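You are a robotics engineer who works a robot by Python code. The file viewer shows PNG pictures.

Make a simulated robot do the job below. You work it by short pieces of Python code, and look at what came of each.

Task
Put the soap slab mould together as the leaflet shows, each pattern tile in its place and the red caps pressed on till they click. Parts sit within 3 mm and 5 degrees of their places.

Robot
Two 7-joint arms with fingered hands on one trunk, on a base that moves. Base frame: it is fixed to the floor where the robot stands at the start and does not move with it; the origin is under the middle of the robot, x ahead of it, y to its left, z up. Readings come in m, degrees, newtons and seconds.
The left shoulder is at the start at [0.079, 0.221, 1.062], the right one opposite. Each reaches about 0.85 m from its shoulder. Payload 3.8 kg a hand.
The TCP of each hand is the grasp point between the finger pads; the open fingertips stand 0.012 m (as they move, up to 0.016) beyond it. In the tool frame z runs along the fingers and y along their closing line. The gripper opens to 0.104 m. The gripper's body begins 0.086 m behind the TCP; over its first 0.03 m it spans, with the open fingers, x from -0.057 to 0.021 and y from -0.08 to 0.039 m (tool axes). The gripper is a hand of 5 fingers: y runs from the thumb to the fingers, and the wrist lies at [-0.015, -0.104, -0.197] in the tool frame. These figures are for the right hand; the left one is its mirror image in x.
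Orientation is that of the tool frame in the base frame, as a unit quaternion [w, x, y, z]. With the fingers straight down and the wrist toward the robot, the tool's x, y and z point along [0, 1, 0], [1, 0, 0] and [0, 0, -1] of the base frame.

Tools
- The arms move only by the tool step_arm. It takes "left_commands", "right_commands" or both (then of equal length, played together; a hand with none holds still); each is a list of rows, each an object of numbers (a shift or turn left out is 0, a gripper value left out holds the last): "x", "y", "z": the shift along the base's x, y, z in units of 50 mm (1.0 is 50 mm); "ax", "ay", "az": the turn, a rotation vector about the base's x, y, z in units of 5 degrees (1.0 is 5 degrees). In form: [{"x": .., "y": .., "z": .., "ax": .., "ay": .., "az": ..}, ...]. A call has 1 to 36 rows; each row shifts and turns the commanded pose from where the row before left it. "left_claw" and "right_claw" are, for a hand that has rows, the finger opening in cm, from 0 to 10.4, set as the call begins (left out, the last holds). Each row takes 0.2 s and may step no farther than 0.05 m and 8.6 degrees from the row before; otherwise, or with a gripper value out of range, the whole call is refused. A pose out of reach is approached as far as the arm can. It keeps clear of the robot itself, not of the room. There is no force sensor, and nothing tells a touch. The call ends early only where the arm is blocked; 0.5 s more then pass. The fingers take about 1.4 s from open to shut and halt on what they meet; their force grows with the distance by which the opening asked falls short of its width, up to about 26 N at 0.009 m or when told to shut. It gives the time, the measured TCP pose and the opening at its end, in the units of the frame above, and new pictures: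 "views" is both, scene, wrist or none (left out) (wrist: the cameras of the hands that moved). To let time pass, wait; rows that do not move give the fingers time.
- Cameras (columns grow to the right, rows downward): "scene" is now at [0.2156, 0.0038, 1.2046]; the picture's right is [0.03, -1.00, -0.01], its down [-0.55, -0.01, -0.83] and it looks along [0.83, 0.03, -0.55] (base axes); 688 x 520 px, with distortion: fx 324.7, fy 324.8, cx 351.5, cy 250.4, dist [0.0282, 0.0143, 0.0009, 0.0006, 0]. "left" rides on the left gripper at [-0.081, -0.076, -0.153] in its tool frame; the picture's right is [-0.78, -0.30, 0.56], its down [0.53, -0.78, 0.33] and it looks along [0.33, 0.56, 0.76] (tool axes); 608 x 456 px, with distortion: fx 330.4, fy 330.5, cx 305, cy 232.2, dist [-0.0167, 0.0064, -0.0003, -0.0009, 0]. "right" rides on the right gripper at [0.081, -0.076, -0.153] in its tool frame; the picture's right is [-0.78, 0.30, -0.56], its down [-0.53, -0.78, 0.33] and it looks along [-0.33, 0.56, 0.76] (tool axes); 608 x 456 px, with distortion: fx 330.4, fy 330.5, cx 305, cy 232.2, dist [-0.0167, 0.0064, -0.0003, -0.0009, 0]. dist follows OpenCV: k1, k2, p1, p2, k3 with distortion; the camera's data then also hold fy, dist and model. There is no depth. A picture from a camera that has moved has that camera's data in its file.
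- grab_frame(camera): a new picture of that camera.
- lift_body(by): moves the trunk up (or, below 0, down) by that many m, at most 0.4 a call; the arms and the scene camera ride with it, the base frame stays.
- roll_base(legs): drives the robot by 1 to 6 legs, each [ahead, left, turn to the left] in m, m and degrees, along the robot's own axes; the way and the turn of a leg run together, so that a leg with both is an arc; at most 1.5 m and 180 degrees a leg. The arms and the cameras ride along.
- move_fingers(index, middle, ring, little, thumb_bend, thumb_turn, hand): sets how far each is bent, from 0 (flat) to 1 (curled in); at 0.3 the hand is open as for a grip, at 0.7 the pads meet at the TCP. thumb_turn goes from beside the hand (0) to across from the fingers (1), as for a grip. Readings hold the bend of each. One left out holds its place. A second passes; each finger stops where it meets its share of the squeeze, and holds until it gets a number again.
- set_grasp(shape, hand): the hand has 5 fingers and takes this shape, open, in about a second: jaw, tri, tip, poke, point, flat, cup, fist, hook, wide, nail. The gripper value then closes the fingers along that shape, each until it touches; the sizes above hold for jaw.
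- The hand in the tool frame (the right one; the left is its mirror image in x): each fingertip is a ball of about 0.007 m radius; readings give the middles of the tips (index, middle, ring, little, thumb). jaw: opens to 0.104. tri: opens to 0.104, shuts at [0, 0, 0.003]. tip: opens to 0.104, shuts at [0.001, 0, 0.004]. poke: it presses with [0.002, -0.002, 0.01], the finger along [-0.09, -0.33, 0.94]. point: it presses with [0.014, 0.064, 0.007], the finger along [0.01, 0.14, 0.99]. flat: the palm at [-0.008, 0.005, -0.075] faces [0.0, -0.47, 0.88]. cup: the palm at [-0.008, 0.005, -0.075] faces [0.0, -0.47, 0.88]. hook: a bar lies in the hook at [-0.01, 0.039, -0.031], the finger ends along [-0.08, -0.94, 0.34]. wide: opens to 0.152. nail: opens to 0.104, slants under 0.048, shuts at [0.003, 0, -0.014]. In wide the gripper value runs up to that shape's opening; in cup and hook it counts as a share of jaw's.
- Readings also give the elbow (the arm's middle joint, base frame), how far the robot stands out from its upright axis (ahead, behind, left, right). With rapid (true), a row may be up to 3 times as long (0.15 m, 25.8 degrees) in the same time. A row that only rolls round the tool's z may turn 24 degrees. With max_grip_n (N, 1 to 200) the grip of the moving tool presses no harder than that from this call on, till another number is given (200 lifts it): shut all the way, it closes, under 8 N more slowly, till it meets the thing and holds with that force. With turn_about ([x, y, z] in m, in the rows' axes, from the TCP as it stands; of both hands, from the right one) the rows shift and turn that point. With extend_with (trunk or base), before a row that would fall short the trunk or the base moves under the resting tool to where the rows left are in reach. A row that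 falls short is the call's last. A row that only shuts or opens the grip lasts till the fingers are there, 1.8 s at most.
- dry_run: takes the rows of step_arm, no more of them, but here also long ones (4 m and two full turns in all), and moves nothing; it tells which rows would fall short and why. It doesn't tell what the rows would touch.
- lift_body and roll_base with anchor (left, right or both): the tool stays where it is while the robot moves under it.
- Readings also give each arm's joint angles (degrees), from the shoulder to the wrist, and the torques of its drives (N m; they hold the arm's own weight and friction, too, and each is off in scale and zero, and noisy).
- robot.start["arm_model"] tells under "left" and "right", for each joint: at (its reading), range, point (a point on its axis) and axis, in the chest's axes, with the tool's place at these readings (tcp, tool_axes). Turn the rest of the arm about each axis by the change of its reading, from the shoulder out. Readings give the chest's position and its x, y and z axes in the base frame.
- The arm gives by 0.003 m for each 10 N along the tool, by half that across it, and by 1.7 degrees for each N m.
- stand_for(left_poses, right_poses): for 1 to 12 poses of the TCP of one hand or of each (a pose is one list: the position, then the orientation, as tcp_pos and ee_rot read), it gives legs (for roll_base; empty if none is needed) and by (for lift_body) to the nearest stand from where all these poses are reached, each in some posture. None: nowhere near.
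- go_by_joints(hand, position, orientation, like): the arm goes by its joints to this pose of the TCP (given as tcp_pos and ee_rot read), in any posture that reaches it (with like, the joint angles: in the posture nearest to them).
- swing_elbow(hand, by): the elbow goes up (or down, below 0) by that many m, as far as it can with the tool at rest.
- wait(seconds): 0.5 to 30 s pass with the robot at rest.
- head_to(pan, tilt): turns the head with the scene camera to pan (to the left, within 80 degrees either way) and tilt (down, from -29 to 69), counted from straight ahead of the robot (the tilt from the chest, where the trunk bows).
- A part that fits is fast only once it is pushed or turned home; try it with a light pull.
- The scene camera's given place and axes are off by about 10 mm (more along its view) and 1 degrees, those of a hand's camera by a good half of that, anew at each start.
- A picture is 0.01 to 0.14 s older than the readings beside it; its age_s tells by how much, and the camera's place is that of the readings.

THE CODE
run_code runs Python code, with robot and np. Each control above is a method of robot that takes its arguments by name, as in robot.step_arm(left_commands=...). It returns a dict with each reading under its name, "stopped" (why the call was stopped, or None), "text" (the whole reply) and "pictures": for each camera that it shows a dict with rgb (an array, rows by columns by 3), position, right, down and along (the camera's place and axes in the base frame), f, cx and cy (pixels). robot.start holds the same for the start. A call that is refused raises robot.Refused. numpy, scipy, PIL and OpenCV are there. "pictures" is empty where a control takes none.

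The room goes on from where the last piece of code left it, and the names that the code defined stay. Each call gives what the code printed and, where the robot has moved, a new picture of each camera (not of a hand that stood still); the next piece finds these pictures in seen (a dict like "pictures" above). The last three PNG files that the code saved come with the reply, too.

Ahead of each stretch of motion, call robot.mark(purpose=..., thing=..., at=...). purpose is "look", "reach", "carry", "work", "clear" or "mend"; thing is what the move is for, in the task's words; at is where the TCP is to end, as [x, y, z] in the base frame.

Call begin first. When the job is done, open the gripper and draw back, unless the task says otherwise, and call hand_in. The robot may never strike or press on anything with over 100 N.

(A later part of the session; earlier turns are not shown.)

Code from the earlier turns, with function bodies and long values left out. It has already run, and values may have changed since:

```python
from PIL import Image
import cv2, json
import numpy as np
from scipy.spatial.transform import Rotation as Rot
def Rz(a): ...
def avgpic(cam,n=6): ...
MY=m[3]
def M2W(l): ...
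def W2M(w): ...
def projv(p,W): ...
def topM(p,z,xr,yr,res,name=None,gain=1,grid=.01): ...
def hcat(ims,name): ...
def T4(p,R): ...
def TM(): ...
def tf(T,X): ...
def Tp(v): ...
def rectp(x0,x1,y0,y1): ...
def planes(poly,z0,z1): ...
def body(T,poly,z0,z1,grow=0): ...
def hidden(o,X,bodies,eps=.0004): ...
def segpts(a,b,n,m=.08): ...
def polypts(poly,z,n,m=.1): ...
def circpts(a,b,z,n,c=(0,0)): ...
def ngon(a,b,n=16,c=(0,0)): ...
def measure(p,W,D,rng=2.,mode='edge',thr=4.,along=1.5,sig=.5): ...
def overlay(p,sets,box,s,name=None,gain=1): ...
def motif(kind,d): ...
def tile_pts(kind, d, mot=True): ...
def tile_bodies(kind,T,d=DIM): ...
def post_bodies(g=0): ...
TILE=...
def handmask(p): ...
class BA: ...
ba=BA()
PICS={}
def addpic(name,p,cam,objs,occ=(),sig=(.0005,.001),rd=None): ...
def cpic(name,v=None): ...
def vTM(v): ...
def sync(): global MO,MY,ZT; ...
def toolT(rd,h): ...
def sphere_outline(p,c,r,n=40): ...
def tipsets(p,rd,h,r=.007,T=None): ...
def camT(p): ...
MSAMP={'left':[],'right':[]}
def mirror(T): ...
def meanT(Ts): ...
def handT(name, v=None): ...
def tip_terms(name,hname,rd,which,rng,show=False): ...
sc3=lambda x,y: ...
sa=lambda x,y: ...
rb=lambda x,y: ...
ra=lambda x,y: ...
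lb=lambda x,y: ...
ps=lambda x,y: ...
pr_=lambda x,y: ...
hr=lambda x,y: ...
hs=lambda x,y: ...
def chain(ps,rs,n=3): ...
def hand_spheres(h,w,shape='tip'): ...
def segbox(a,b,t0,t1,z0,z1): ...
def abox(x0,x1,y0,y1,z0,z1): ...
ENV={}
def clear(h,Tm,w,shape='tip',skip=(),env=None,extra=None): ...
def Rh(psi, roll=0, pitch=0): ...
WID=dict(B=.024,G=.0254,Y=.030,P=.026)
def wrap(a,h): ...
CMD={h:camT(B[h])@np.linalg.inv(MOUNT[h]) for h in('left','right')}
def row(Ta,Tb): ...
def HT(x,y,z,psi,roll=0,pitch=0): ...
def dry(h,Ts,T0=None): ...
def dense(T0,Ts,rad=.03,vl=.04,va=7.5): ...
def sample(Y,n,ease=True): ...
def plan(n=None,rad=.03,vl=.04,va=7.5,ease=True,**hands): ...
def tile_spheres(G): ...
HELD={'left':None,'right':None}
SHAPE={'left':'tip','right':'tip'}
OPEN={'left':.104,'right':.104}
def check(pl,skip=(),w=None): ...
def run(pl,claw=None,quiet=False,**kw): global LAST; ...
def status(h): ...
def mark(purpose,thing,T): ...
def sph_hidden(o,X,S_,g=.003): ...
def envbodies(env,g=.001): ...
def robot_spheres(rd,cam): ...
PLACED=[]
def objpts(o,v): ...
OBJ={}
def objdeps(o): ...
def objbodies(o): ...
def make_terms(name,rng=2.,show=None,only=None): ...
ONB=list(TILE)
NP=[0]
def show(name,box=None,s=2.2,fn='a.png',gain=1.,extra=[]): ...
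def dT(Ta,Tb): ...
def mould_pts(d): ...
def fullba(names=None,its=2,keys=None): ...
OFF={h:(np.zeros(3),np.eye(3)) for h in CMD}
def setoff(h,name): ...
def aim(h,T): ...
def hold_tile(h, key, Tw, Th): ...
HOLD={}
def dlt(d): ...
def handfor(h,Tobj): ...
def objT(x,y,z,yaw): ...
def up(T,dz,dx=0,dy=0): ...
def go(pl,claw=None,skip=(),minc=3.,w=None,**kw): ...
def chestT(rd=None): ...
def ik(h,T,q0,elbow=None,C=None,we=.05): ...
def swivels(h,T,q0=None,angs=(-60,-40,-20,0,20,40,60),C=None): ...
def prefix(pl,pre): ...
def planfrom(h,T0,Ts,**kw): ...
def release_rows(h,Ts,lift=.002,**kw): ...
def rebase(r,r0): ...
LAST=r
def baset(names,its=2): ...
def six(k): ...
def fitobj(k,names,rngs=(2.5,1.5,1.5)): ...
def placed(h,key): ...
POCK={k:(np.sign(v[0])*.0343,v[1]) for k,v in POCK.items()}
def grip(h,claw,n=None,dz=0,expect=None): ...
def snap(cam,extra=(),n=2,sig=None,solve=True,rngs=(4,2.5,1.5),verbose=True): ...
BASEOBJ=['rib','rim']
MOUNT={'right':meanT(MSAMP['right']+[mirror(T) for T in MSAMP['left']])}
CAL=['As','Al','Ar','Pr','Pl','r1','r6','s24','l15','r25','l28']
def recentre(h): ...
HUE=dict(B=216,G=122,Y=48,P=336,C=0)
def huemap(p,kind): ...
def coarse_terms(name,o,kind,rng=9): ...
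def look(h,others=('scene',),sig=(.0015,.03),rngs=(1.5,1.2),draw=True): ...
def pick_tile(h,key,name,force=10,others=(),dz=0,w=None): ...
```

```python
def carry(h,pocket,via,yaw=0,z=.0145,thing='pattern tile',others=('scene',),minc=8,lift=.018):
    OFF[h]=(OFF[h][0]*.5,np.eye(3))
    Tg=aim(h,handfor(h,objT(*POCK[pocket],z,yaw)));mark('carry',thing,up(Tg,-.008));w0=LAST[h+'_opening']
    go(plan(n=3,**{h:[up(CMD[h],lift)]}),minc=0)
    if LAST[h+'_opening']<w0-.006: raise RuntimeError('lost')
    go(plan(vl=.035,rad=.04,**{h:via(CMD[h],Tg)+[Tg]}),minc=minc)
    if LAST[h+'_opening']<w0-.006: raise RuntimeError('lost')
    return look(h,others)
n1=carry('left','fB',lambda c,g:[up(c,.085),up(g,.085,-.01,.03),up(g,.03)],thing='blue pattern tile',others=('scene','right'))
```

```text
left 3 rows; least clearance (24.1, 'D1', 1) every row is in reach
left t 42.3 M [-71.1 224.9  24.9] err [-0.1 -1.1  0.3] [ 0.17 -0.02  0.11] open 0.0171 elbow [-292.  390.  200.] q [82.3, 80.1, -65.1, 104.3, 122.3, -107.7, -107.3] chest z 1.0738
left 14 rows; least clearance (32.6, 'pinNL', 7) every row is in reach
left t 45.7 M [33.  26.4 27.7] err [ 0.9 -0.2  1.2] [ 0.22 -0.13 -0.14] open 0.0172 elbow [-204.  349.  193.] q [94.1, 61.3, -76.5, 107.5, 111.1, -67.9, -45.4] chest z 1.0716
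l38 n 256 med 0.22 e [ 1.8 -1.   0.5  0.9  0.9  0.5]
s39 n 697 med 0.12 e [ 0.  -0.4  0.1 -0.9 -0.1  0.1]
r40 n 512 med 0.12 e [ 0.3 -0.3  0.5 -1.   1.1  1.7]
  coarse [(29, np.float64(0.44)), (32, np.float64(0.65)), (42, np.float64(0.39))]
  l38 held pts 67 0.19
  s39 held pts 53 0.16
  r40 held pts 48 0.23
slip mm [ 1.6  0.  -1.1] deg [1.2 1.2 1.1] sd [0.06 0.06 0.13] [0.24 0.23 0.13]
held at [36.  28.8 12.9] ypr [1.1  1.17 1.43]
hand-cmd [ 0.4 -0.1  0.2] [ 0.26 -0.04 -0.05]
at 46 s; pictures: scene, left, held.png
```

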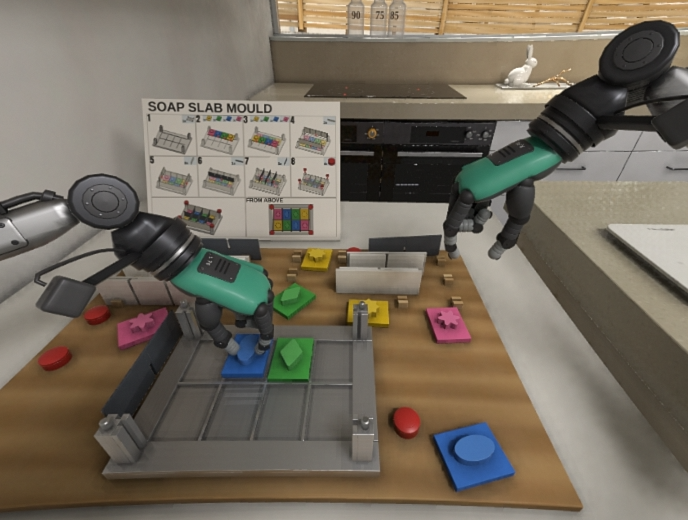

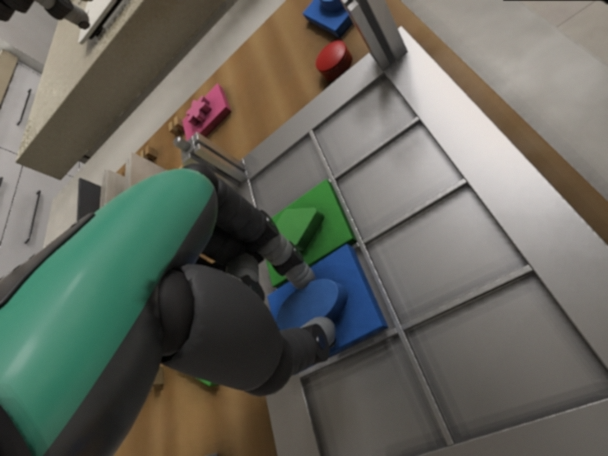

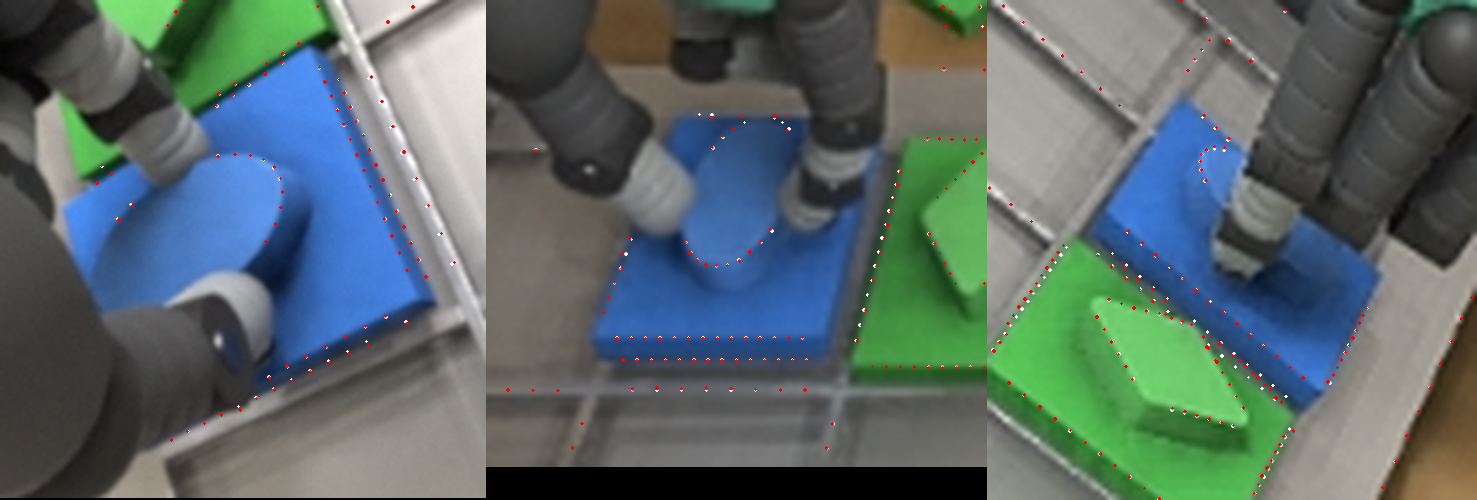

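```python
def put(h,xy,z,yaw=0,others=('scene',),via=.003,n=3,level=1.,**kw):
    Tg=aim(h,handfor(h,objT(*xy,z,yaw)))
    pl=plan(n=n,rad=0,vl=.004,ease=False,**{h:([up(Tg,via)] if via else [])+[Tg]})
    go(pl,minc=kw.pop('minc',2),skip=kw.pop('skip',()));return look(h,others,**kw)
n1=put('left',POCK['fB'],.0068,others=('scene','right'),via=.0045)
```

```text
left 3 rows; least clearance (52.6, 'postFL', 3) every row is in reach
left t 46.9 M [29.7 23.9 20.2] err [-0.3 -1.9 -0.2] [ 0.14 -0.01  0.11] open 0.0172 elbow [-207.  350.  188.] q [92.5, 62.3, -76.2, 108.6, 111.6, -65.9, -47.7] chest z 1.0716
l41 n 283 med 0.19 e [ 0.4 -0.3 -0.5 -1.3  1.2  0.5]
s42 n 674 med 0.11 e [ 0.1 -0.4  0.  -0.9 -0.3  0.3]
r43 n 517 med 0.12 e [ 0.4 -0.4  0.4 -1.   0.8  1.6]
  coarse [(27, np.float64(0.31)), (28, np.float64(0.15)), (26, np.float64(0.33))]
  l41 held pts 39 0.15
  s42 held pts 39 0.11
  r43 held pts 46 0.2
slip mm [0.  0.1 0.2] deg [-0.1 -0.4 -0.1] sd [0.07 0.09 0.14] [0.27 0.28 0.19]
held at [33.7 26.6  6.9] ypr [-0.02 -0.36 -0.2 ]
hand-cmd [-0.1 -1.   0.1] [0.18 0.02 0.05]
at 47 s; pictures: scene, left, held.png
```

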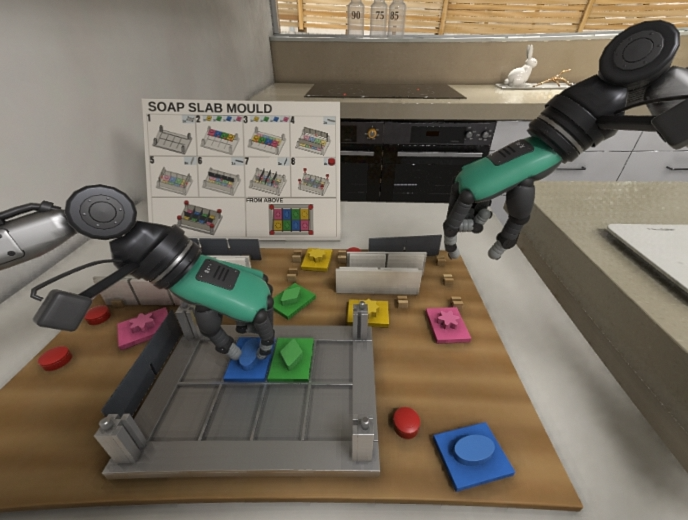

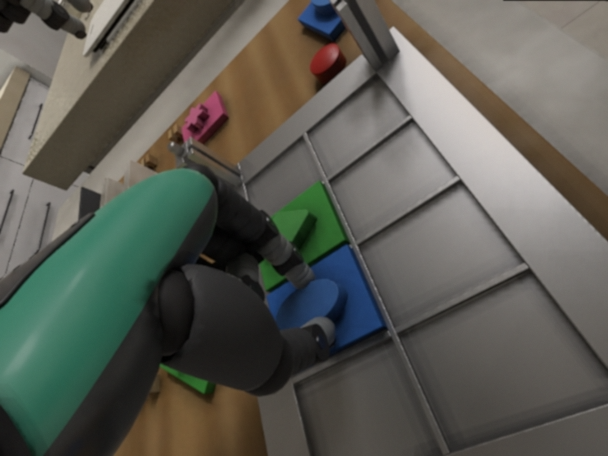

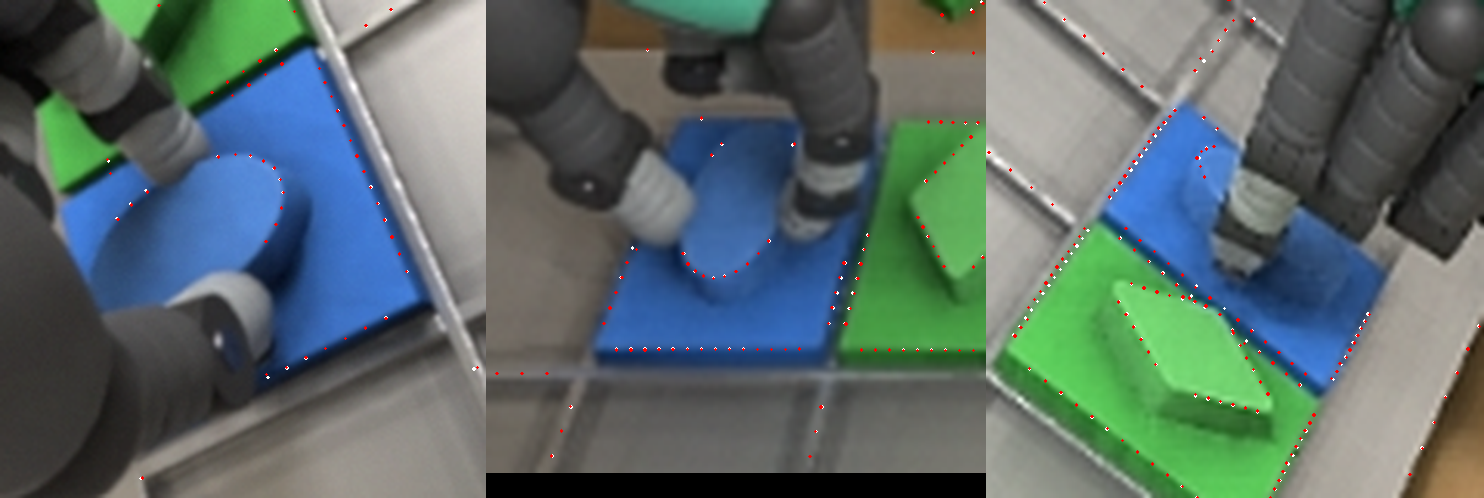

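```python
def grasp_T(key,psi,roll=0,hz=.0080):
    x,y,z,_=TILE[key];R=Rh(psi,roll);return TM()@T4(np.array([x,y,z+hz])-R@[0,0,.0036],R)
def let_go(h,key,claw,thing,nxt,dz=-.0008):
    mark('clear',thing,nxt);grip(h,claw,dz=dz);return placed(h,key)
psi=TILE['P1'][3]-60;Td=grasp_T('P1',psi,10)
k=let_go('left','B1b',3.4,'blue pattern tile',up(CMD['left'],.08))
print(clear('left',np.linalg.inv(TM())@Td,.042))
Tg=aim('left',up(Td,.02))
mark('reach','pink pattern tile',Td)
go(plan(left=[up(CMD['left'],.095),up(Tg,.09,-.01,-.02),up(Tg,.04),Tg],rad=.04),{'left':4.2},minc=8)
n1=snap('left');n2=snap('scene');n3=snap('right');fitobj(k,[n2,n3]);setoff('left',n1);show(n1,(200,100,608,456),3.5,'c.png',1.8)
```

```text
left t 48.4 M [30.1 24.8 18.7] err [ 0.1 -1.  -0.9] [ 0.25  0.   -0.  ] open 0.0333 elbow [-207.  350.  188.] q [92.4, 62.2, -76.2, 108.4, 111.6, -65.9, -47.8] chest z 1.0716
tips [0.     0.0237 0.005 ] [ 0.009  -0.0048 -0.0487] [ 0.0246 -0.0073 -0.0575] [ 0.0002 -0.0244  0.0034] [0.56, 0.94, 0.96, 0.98, 0.56, 1.0]
(np.float64(14.0), 'D1')
left 11 rows; least clearance (20.4, 'D1', 11) every row is in reach
left t 51.3 M [ 98.2 202.2  25.2] err [-0.9 -4.6 -0.4] [ 0.1  -0.12  0.04] open 0.0427 elbow [-197.  344.  191.] q [92.2, 59.1, -71.1, 70.7, 119.8, -96.6, -104.8] chest z 1.0737
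l44 n 376 med 0.27 e [ 1.  -1.2 -0.2 -0.1  0.7  3.2]
s45 n 838 med 0.11 e [ 0.2 -0.5  0.1 -1.2 -0.4  0.4]
r46 n 670 med 0.13 e [ 0.5 -0.3  0.5 -1.1  0.8  1.9]
B1bp43 [33.7 26.8  6.6] [ 0.18 -0.07  0.14] sd [0.08 0.11 0.13] [0.25 0.26 0.24] [np.float64(0.08), np.float64(0.14)]
hand-cmd [-0.9 -2.9 -1.1] [ 0.13 -0.2  -0.04]
at 51 s; pictures: scene, left, c.png
```

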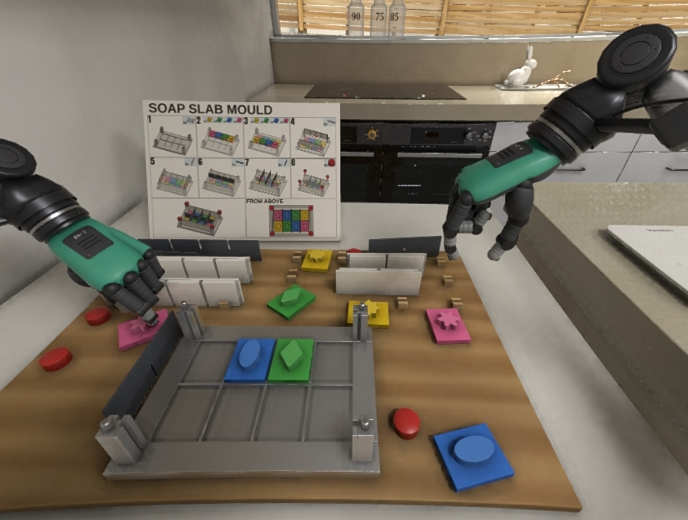

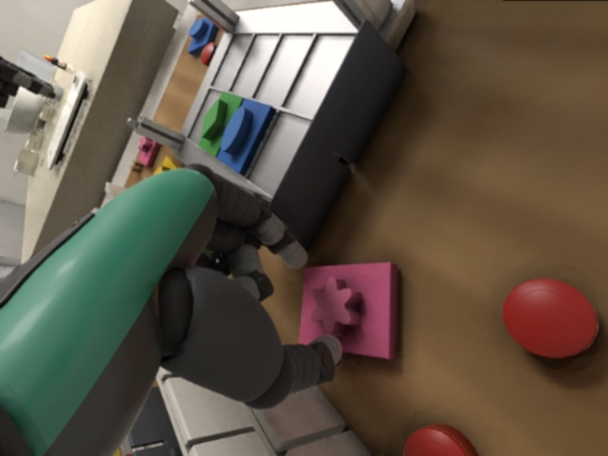

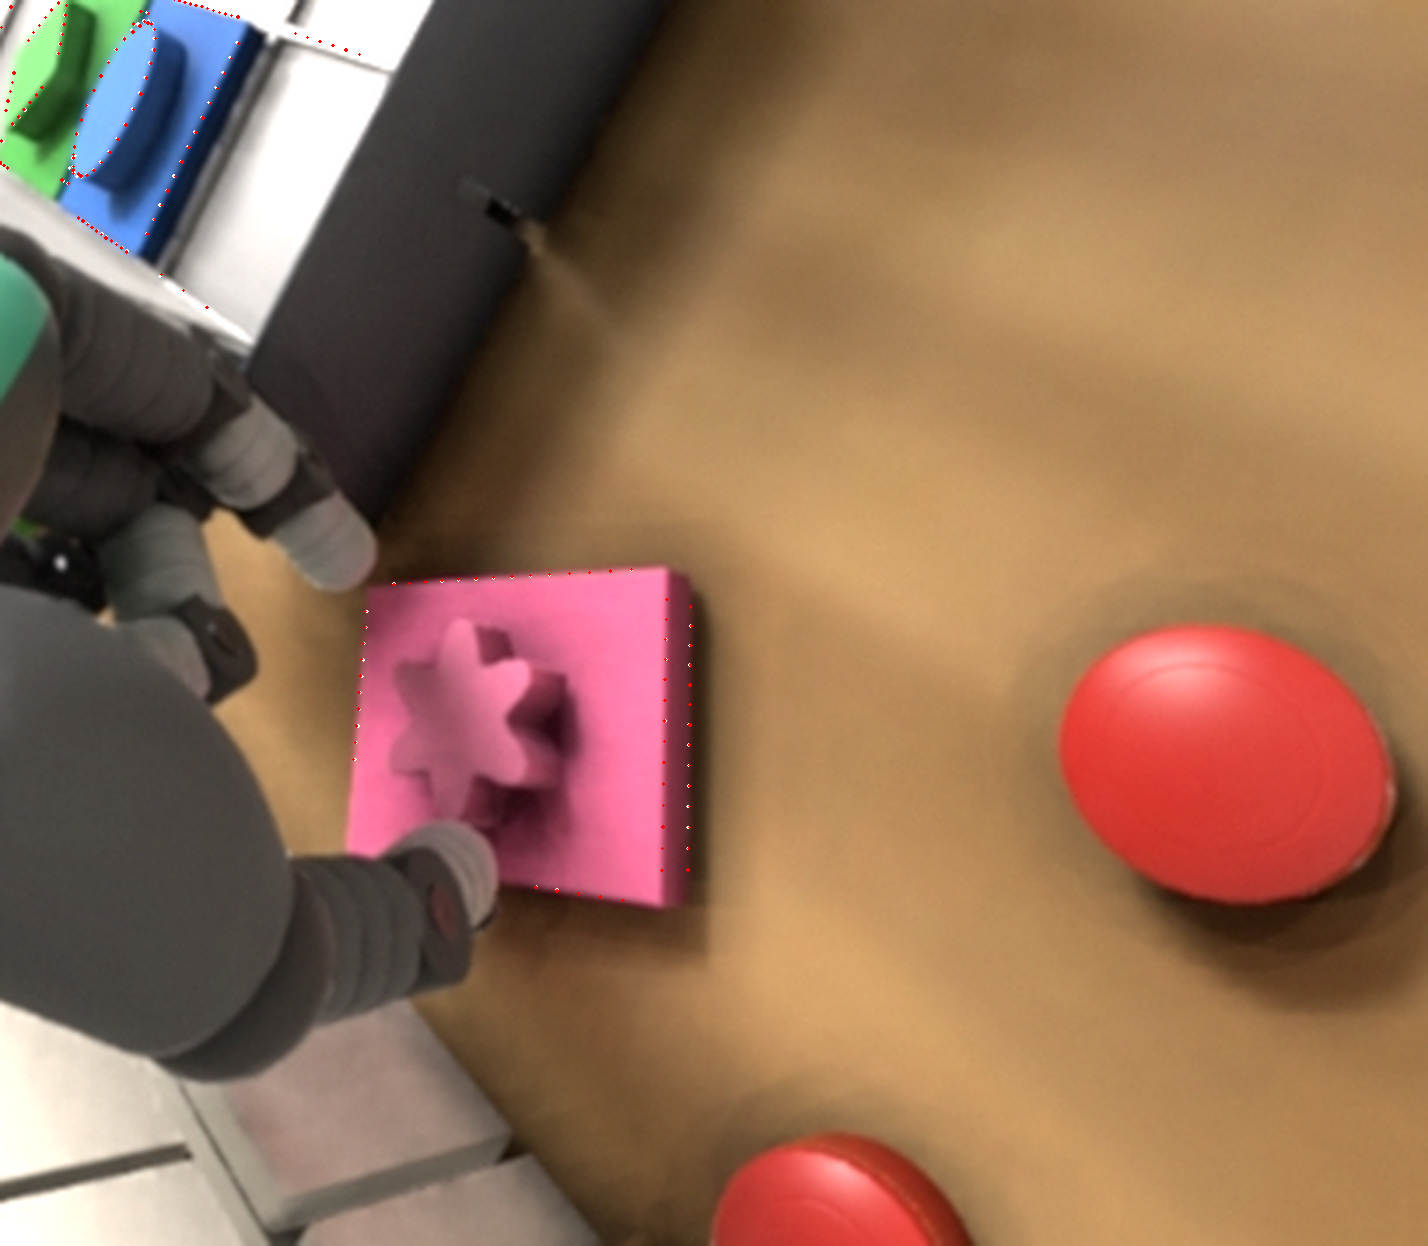

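```python
def descend(h,Td,shrink=.7,skip=(),minc=5,vl=.01,tolz=.0011,tolxy=.0022,claw=None):
    OFF[h]=(OFF[h][0]*np.array([1,1,shrink]),OFF[h][1])
    go(plan(vl=vl,**{h:[aim(h,Td)]}),claw,minc=minc,skip=skip);n=snap(h);d=dT(handT(n),Td);print('at grasp',*d)
    if abs(d[0][2])>tolz*1000 or np.abs(d[0][:2]).max()>tolxy*1000:
        setoff(h,n);go(plan(n=1,**{h:[aim(h,Td)]}),minc=0,skip=skip);n=snap(h);print('at grasp',*dT(handT(n),Td))
    return n
def grip(h,claw,n=None,dz=0,expect=None):
    kw={} if n is None else dict(max_grip_n=n)
    r=run({h:[up(CMD[h],dz)]},{h:claw},**kw)
    for i in range(2):
        if expect is not None and r[h+'_opening']>expect[1]: r=run({h:[CMD[h].copy()]*2})
    t=np.array(r[h+'_fingertips']); print('tips',t[0],t[1],t[2],t[4],r[h+'_bend']); OPEN[h]=max(r[h+'_opening'],0)
    if expect is not None and not(expect[0]<=r[h+'_opening']<=expect[1]): raise RuntimeError('opening %.4f'%r[h+'_opening'])
    return r
EXP=dict(B=(.016,.026),G=(.017,.027),P=(.017,.034),Y=(.02,.037))
def pick_tile(h,key,name,force=10,others=()):
    Th=handT(name);grip(h,0,force,expect=EXP[key[0]]);hold_tile(h,key,TM()@Tp(TILE[key]),Th);ONB.remove(key);recentre(h)
    n=look(h,others,sig=(.0015,.0015,.0007,.01,.01,.03));HELD[h]=tile_spheres(HOLD[h]['G']);print('tips on tile',(tf(np.linalg.inv(HOLD[h]['G']),np.array(LAST[h+'_fingertips'])[[0,4]])*1000).round(1).tolist());return n
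n1=descend('left',Td);n1=pick_tile('left','P1',n1,others=('scene',))
```

```text
left 4 rows; least clearance (17.0, 'D1', 4) every row is in reach
left t 52.3 M [ 98.9 205.7   6.6] err [-0.9 -2.9  0.2] [ 0.04 -0.34 -0.06] open 0.0427 elbow [-196.  342.  182.] q [90.3, 58.9, -71.2, 70.0, 119.3, -95.4, -106.5] chest z 1.0737
l47 n 335 med 0.3 e [ 0.5 -0.4 -0.2 -0.2 -1.   1.8]
at grasp [-0.2  0.8  1.3] [-0.07 -0.27 -0.14]
hand-cmd [-1.1 -2.1  0.6] [ 0.05 -0.47 -0.18]
left 1 rows; least clearance (16.1, 'D1', 1) every row is in reach
left t 52.8 M [ 98.3 204.    4.7] err [-1.7 -3.8 -0.4] [-0.07  0.11  0.28] open 0.0428 elbow [-195.  344.  182.] q [90.2, 58.6, -71.2, 69.7, 119.3, -95.4, -105.9] chest z 1.0737
l48 n 336 med 0.32 e [ 1.4 -1.7 -0.7 -2.1 -0.5  1.6]
at grasp [ 0.1 -0.3 -0.3] [-0.07  0.33  0.39]
left t 53.5 M [ 99.8 204.1   6.4] err [-0.2 -3.8  1.3] [-0.32 -0.09  0.16] open 0.0385 elbow [-194.  339.  184.] q [90.2, 58.6, -71.2, 69.6, 119.4, -95.5, -106.0] chest z 1.0738
left t 54.4 M [ 98.6 204.    6.8] err [-1.4 -3.8  1.7] [-0.32 -0.09  0.16] open 0.0276 elbow [-194.  339.  184.] q [90.3, 58.6, -71.2, 69.6, 119.5, -95.6, -105.9] chest z 1.0729
tips [0.0001 0.0201 0.0045] [ 0.0088 -0.0022 -0.046 ] [ 0.025  -0.007  -0.0541] [ 0.     -0.0285  0.0031] [0.59, 0.93, 0.95, 0.96, 0.55, 1.0]
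l49 n 294 med 0.33 e [ 1.6 -1.  -0.1 -1.8 -1.2  2.3]
s50 n 799 med 0.11 e [ 0.2 -0.3 -0.  -0.8 -0.4  0.3]
  coarse [(32, np.float64(0.28)), (28, np.float64(0.5))]
  l49 held pts 47 0.16
  s50 held pts 32 0.13
slip mm [-0.6  2.  -1.4] deg [ 0.1 -0.1  1.2] sd [0.16 0.08 0.22] [0.36 0.18 0.24]
held at [102.1 209.   -5.4] ypr [-56.34  -0.28   0.05]
hand-cmd [-1.5 -3.9  2.1] [-0.19 -0.16  0.13]
tips on tile [[12.8, -22.9, 8.3], [-11.2, 19.3, 9.5]]
at 54 s; pictures: scene, left, held.png
```

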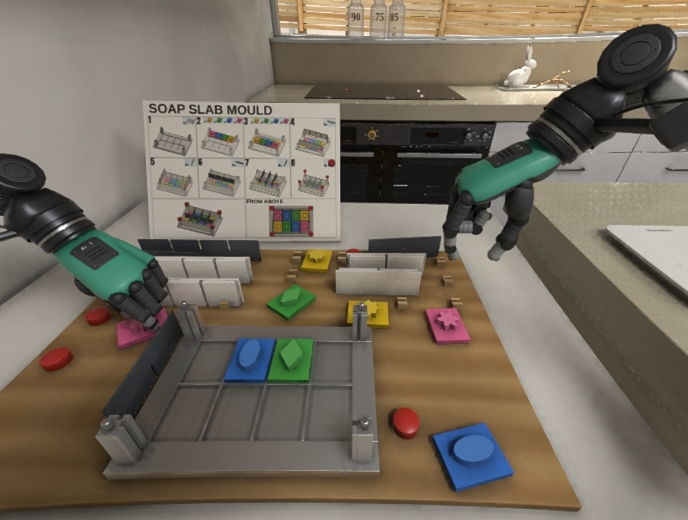

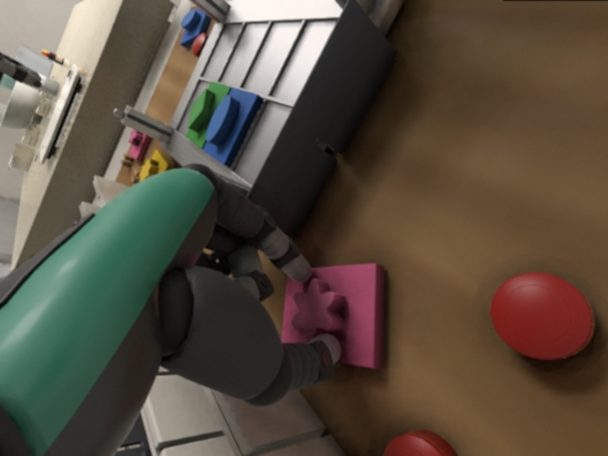

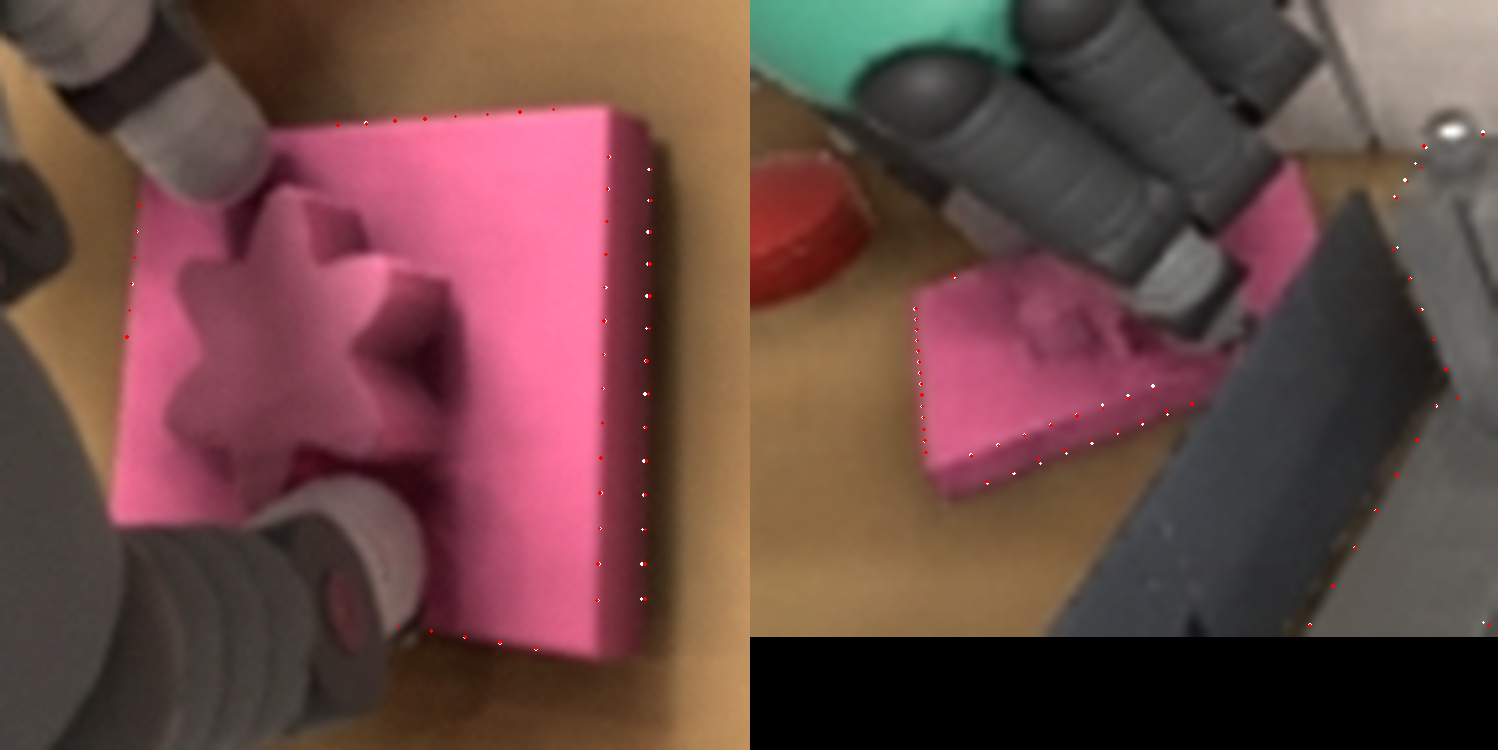

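```python
run({'left':[up(CMD['left'],.002)]*3});print(LAST['left_fingertips'],LAST['left_bend']);recentre('left')
n1=look('left',('scene',),sig=(.002,.002,.002,.02,.02,.03));print('tips on tile',(tf(np.linalg.inv(HOLD['left']['G']),np.array(LAST['left_fingertips'])[[0,4]])*1000).round(1).tolist())
```

```text
left t 55.7 M [ 98.1 205.6   7.9] err [-1.9 -2.2  0.8] [0.04 0.09 0.29] open 0.0201 elbow [-193.  342.  183.] q [90.4, 58.6, -71.1, 69.6, 119.3, -95.7, -105.8] chest z 1.0741
[[-0.0007, 0.0116, 0.0039], [0.0099, -0.0029, -0.0526], [0.0249, -0.0078, -0.0602], [0.036, -0.0066, -0.068], [-0.0006, -0.0271, 0.0021]] [0.65, 0.97, 0.99, 1.0, 0.55, 1.0]
l51 n 286 med 0.3 e [ 1.4 -2.1 -0.1 -0.4 -1.7  1.7]
s52 n 803 med 0.11 e [ 0.1 -0.4  0.1 -0.9 -0.4  0.3]
  coarse [(32, np.float64(0.23)), (30, np.float64(0.27))]
  l51 held pts 47 0.14
  s52 held pts 33 0.14
slip mm [-0.  -0.8 -0.6] deg [ 0.7  0.3 -1. ] sd [0.17 0.09 0.25] [0.44 0.2  0.25]
held at [103.  211.8  -4.9] ypr [-57.26   0.17   0.88]
hand-cmd [-0.6 -2.   1.2] [ 0.02 -0.23  0.19]
tips on tile [[8.9, -16.2, 9.6], [-10.8, 17.1, 10.7]]
at 56 s; pictures: scene, left, held.png
```

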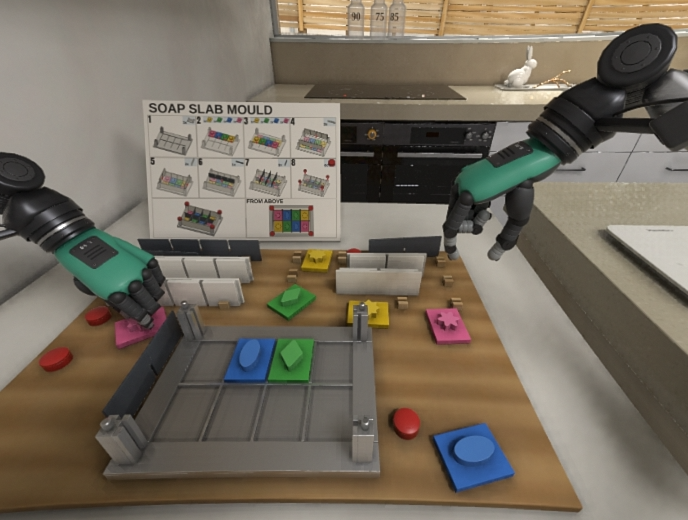

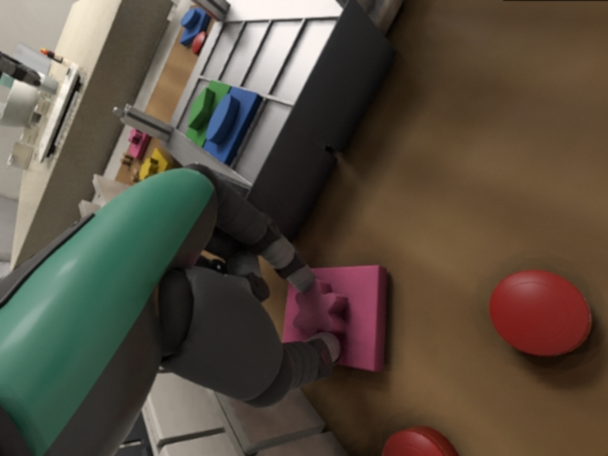

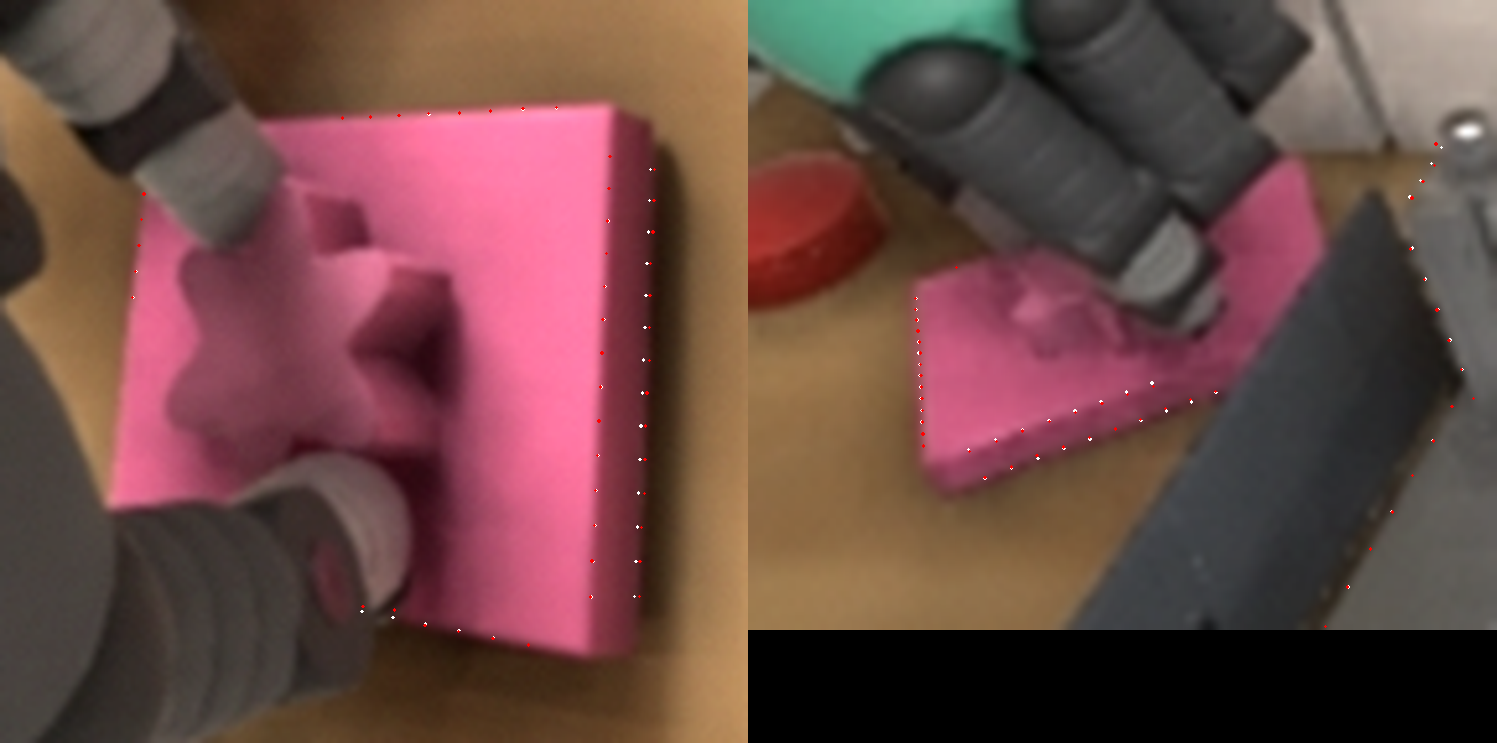

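```python
HELD['left']=tile_spheres(HOLD['left']['G']);OFF['left']=(Rz(MY)@np.array([0,-.003,.001]),np.eye(3))
n1=carry('left','fP',lambda c,g:[up(c,.085),up(g,.085,-.012,.0),up(g,.035,-.008,-.006)],thing='pink pattern tile',others=('scene','right'),minc=6)
```

```text
left 3 rows; least clearance (11.1, 'LW1', 1) every row is in reach
left t 56.8 M [ 98.8 205.2  25. ] err [-1.2 -2.6 -0.1] [0.04 0.09 0.29] open 0.0196 elbow [-196.  341.  191.] q [91.8, 58.5, -70.2, 69.6, 119.3, -97.4, -104.4] chest z 1.0741
left 15 rows; least clearance (0.5, 'postFL', 15) every row is in reach
Traceback (most recent call last):
  File "code55", line 3, in <module>
    n1=carry('left','fP',lambda c,g:[up(c,.085),up(g,.085,-.012,.0),up(g,.035,-.008,-.006)],thing='pink pattern tile',others=('scene','right'),minc=6)
  File "code50", line 7, in carry
    go(plan(vl=.035,rad=.04,**{h:via(CMD[h],Tg)+[Tg]}),minc=minc)
    ~~^^^^^^^^^^^^^^^^^^^^^^^^^^^^^^^^^^^^^^^^^^^^^^^^^^^^^^^^^^^
  File "code30", line 12, in go
    if min(cs)[0]<minc or ('every row' not in d and 'extend_with' not in kw): raise RuntimeError('not run')
                                                                              ^^^^^^^^^^^^^^^^^^^^^^^^^^^^^
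RuntimeError: not run
at 57 s; pictures: scene, left
```

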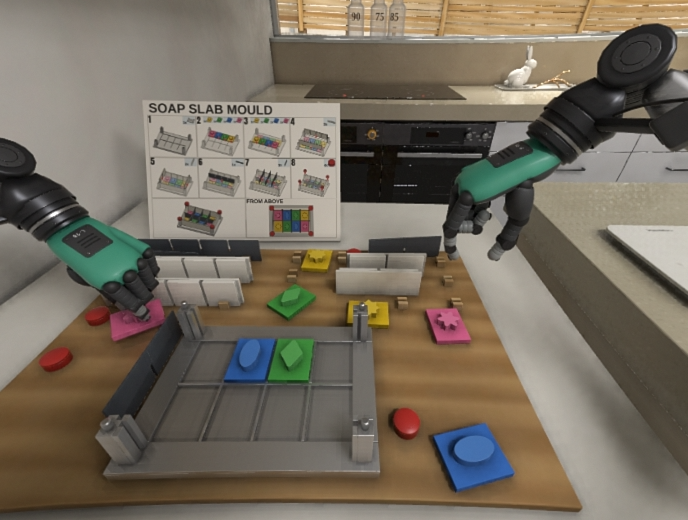

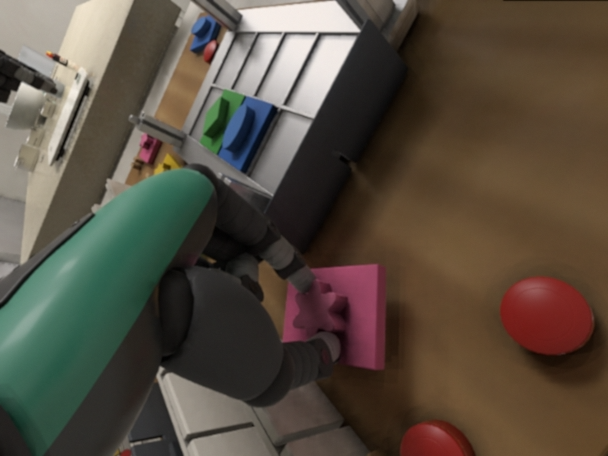

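```python
def go(pl,claw=None,skip=(),minc=3.,minh=None,w=None,test=False,**kw):
    Mi=np.linalg.inv(TM());minh=minc if minh is None else minh
    for h,Ts in pl.items():
        Ts_=[CMD[h]]+Ts; c_=(claw or {}).get(h,0); ex=hand_spheres(h,(w or {}).get(h,c_/100 if c_>0 else OPEN[h]),SHAPE[h]); cs=[];ch=[(99,'',0)]
        for i in range(1,len(Ts_)):
            for f in(.33,.66,1):
                T=Ts_[i].copy();T[:3,3]=Ts_[i-1][:3,3]*(1-f)+Ts_[i][:3,3]*f; c=clear(h,Mi@T,0,skip=skip,extra=ex); cs.append((float(c[0]),c[1],i))
                if HELD[h] is not None: c=clear(h,Mi@T,0,skip=skip,extra=HELD[h]); ch.append((float(c[0]),c[1],i))
        d=dry(h,Ts); print(h,len(Ts),'rows; hand',min(cs),'load',min(ch),'' if 'every row' in d else d)
        if not test and (min(cs)[0]<minc or min(ch)[0]<minh or ('every row' not in d and 'extend_with' not in kw)): raise RuntimeError('not run')
    dm=9
    for i in range(len(list(pl.values())[0])):
        Sx={}
        for h in CMD:
            s=hand_spheres(h,OPEN[h],SHAPE[h]); Sx[h]=np.c_[tf(pl[h][i] if h in pl else CMD[h],s[:,:3]),s[:,3]]
        dm=min(dm,(np.linalg.norm(Sx['left'][:,None,:3]-Sx['right'][None,:,:3],axis=2)-Sx['left'][:,None,3]-Sx['right'][None,:,3]).min())
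    if dm<.05: print('hands apart',round(dm,3))
    if test: return
    if dm<.01: raise RuntimeError('hands')
    return run(pl,claw,**kw)
def carry(h,pocket,via,yaw=0,z=.0185,thing='pattern tile',others=('scene',),minc=8,lift=.018,sh=(0,0),minh=2):
    Tg=aim(h,handfor(h,objT(POCK[pocket][0]+sh[0],POCK[pocket][1]+sh[1],z,yaw)));mark('carry',thing,up(Tg,-.012));w0=LAST[h+'_opening']
    if lift: go(plan(n=3,**{h:[up(CMD[h],lift)]}),minc=0)
    if LAST[h+'_opening']<w0-.007: raise RuntimeError('lost')
    go(plan(vl=.035,rad=.04,**{h:via(CMD[h],Tg)+[Tg]}),minc=minc,minh=minh)
    if LAST[h+'_opening']<w0-.007: raise RuntimeError('lost')
    return look(h,others,sig=(.002,.04))
OFF['left']=(Rz(MY)@np.array([0,-.0015,.0005]),np.eye(3))
n1=carry('left','fP',lambda c,g:[up(c,.085),up(g,.085,-.012,.0),up(g,.035,-.008,-.006)],thing='pink pattern tile',others=('scene','right'),minc=6,lift=0,sh=(-.002,-.002))
```

```text
left 15 rows; hand (23.4, 'postFL', 15) load (3.3, 'postFL', 15) 
left t 60.3 M [35.  74.3 30.1] err [-0.3 -1.6 -1.2] [ 0.05  0.02 -0.03] open 0.0196 elbow [-270.  382.  204.] q [92.0, 76.4, -75.7, 124.0, 88.5, -54.9, -14.0] chest z 1.0751
l53 n 377 med 0.22 e [-0.6 -0.5 -0.8 -0.1  0.5  0.8]
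s54 n 761 med 0.11 e [ 0.1 -0.4  0.1 -0.9 -0.3  0. ]
r55 n 585 med 0.12 e [ 0.4 -0.2  0.4 -0.6  0.9  1.7]
  coarse [(33, np.float64(0.44)), (39, np.float64(0.51)), (42, np.float64(0.49))]
  l53 held pts 46 0.09
  s54 held pts 60 0.18
  r55 held pts 39 0.41
slip mm [-0.4 -0.   0.3] deg [ 0.2 -0.   1.1] sd [0.11 0.07 0.16] [0.36 0.16 0.23]
held at [31.3 80.7 17.9] ypr [1.06 0.02 0.4 ]
hand-cmd [-0.5 -1.3 -0.4] [ 0.15  0.06 -0.01]
at 60 s; pictures: scene, left, held.png
```

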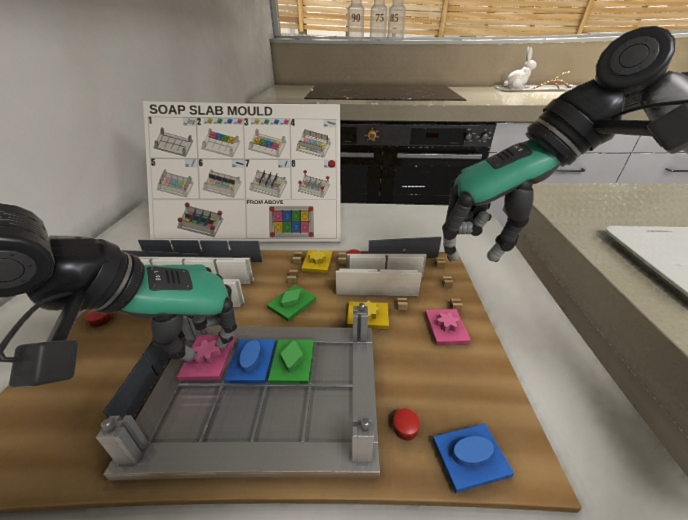

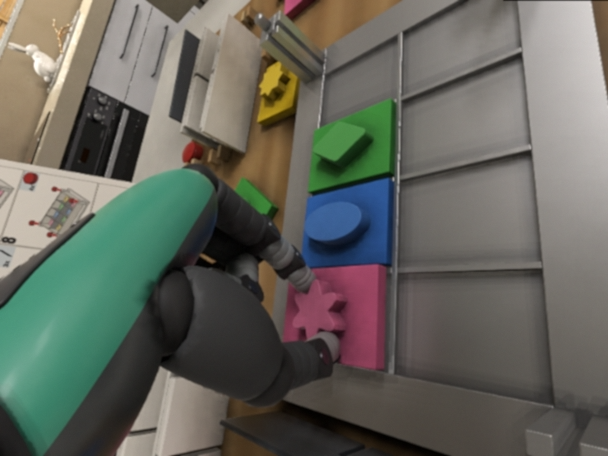

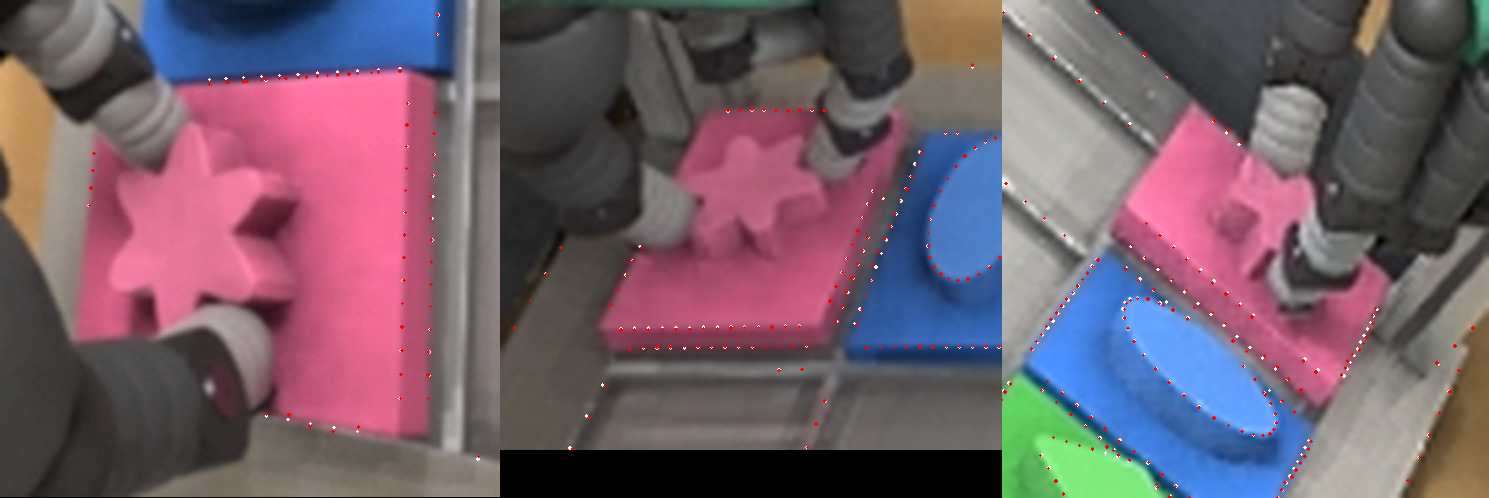

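```python
def put(h,xy,z,yaw=0,others=('scene',),via=.0045,n=4,minc=2,minh=-2,skip=(),**kw):
    Tg=aim(h,handfor(h,objT(*xy,z,yaw)))
    pl=plan(n=n,rad=0,vl=.004,ease=False,**{h:([up(Tg,via)] if via else [])+[Tg]})
    go(pl,minc=minc,minh=minh,skip=skip);return look(h,others,**kw)
n1=put('left',POCK['fP'],.0065,others=('scene','right'),via=.0065)
```

```text
left 4 rows; hand (16.5, 'postFL', 4) load (-0.0, 'postFL', 2) 
left t 61.3 M [37.7 76.3 18.5] err [-0.5 -1.3 -1.5] [0.04 0.03 0.19] open 0.0196 elbow [-274.  385.  202.] q [90.5, 76.5, -76.2, 123.0, 88.9, -53.1, -16.5] chest z 1.0751
l56 n 345 med 0.21 e [ 0.1 -0.1 -0.8  0.1  1.6  1.5]
s57 n 748 med 0.1 e [ 0.2 -0.3  0.1 -0.9 -0.4  0.2]
r58 n 587 med 0.13 e [ 0.4 -0.3  0.5 -0.9  0.9  1.5]
  coarse [(32, np.float64(0.5)), (34, np.float64(0.34)), (27, np.float64(0.59))]
  l56 held pts 31 0.07
  s57 held pts 33 0.07
  r58 held pts 39 0.18
slip mm [ 0.2 -0.  -0. ] deg [ 0.1 -0.1  0.1] sd [0.1  0.08 0.14] [0.35 0.17 0.24]
held at [34.4 82.5  6.3] ypr [ 0.29 -0.03  0.05]
hand-cmd [-0.6 -1.2 -0.6] [0.08 0.1  0.19]
at 61 s; pictures: scene, left, held.png
```

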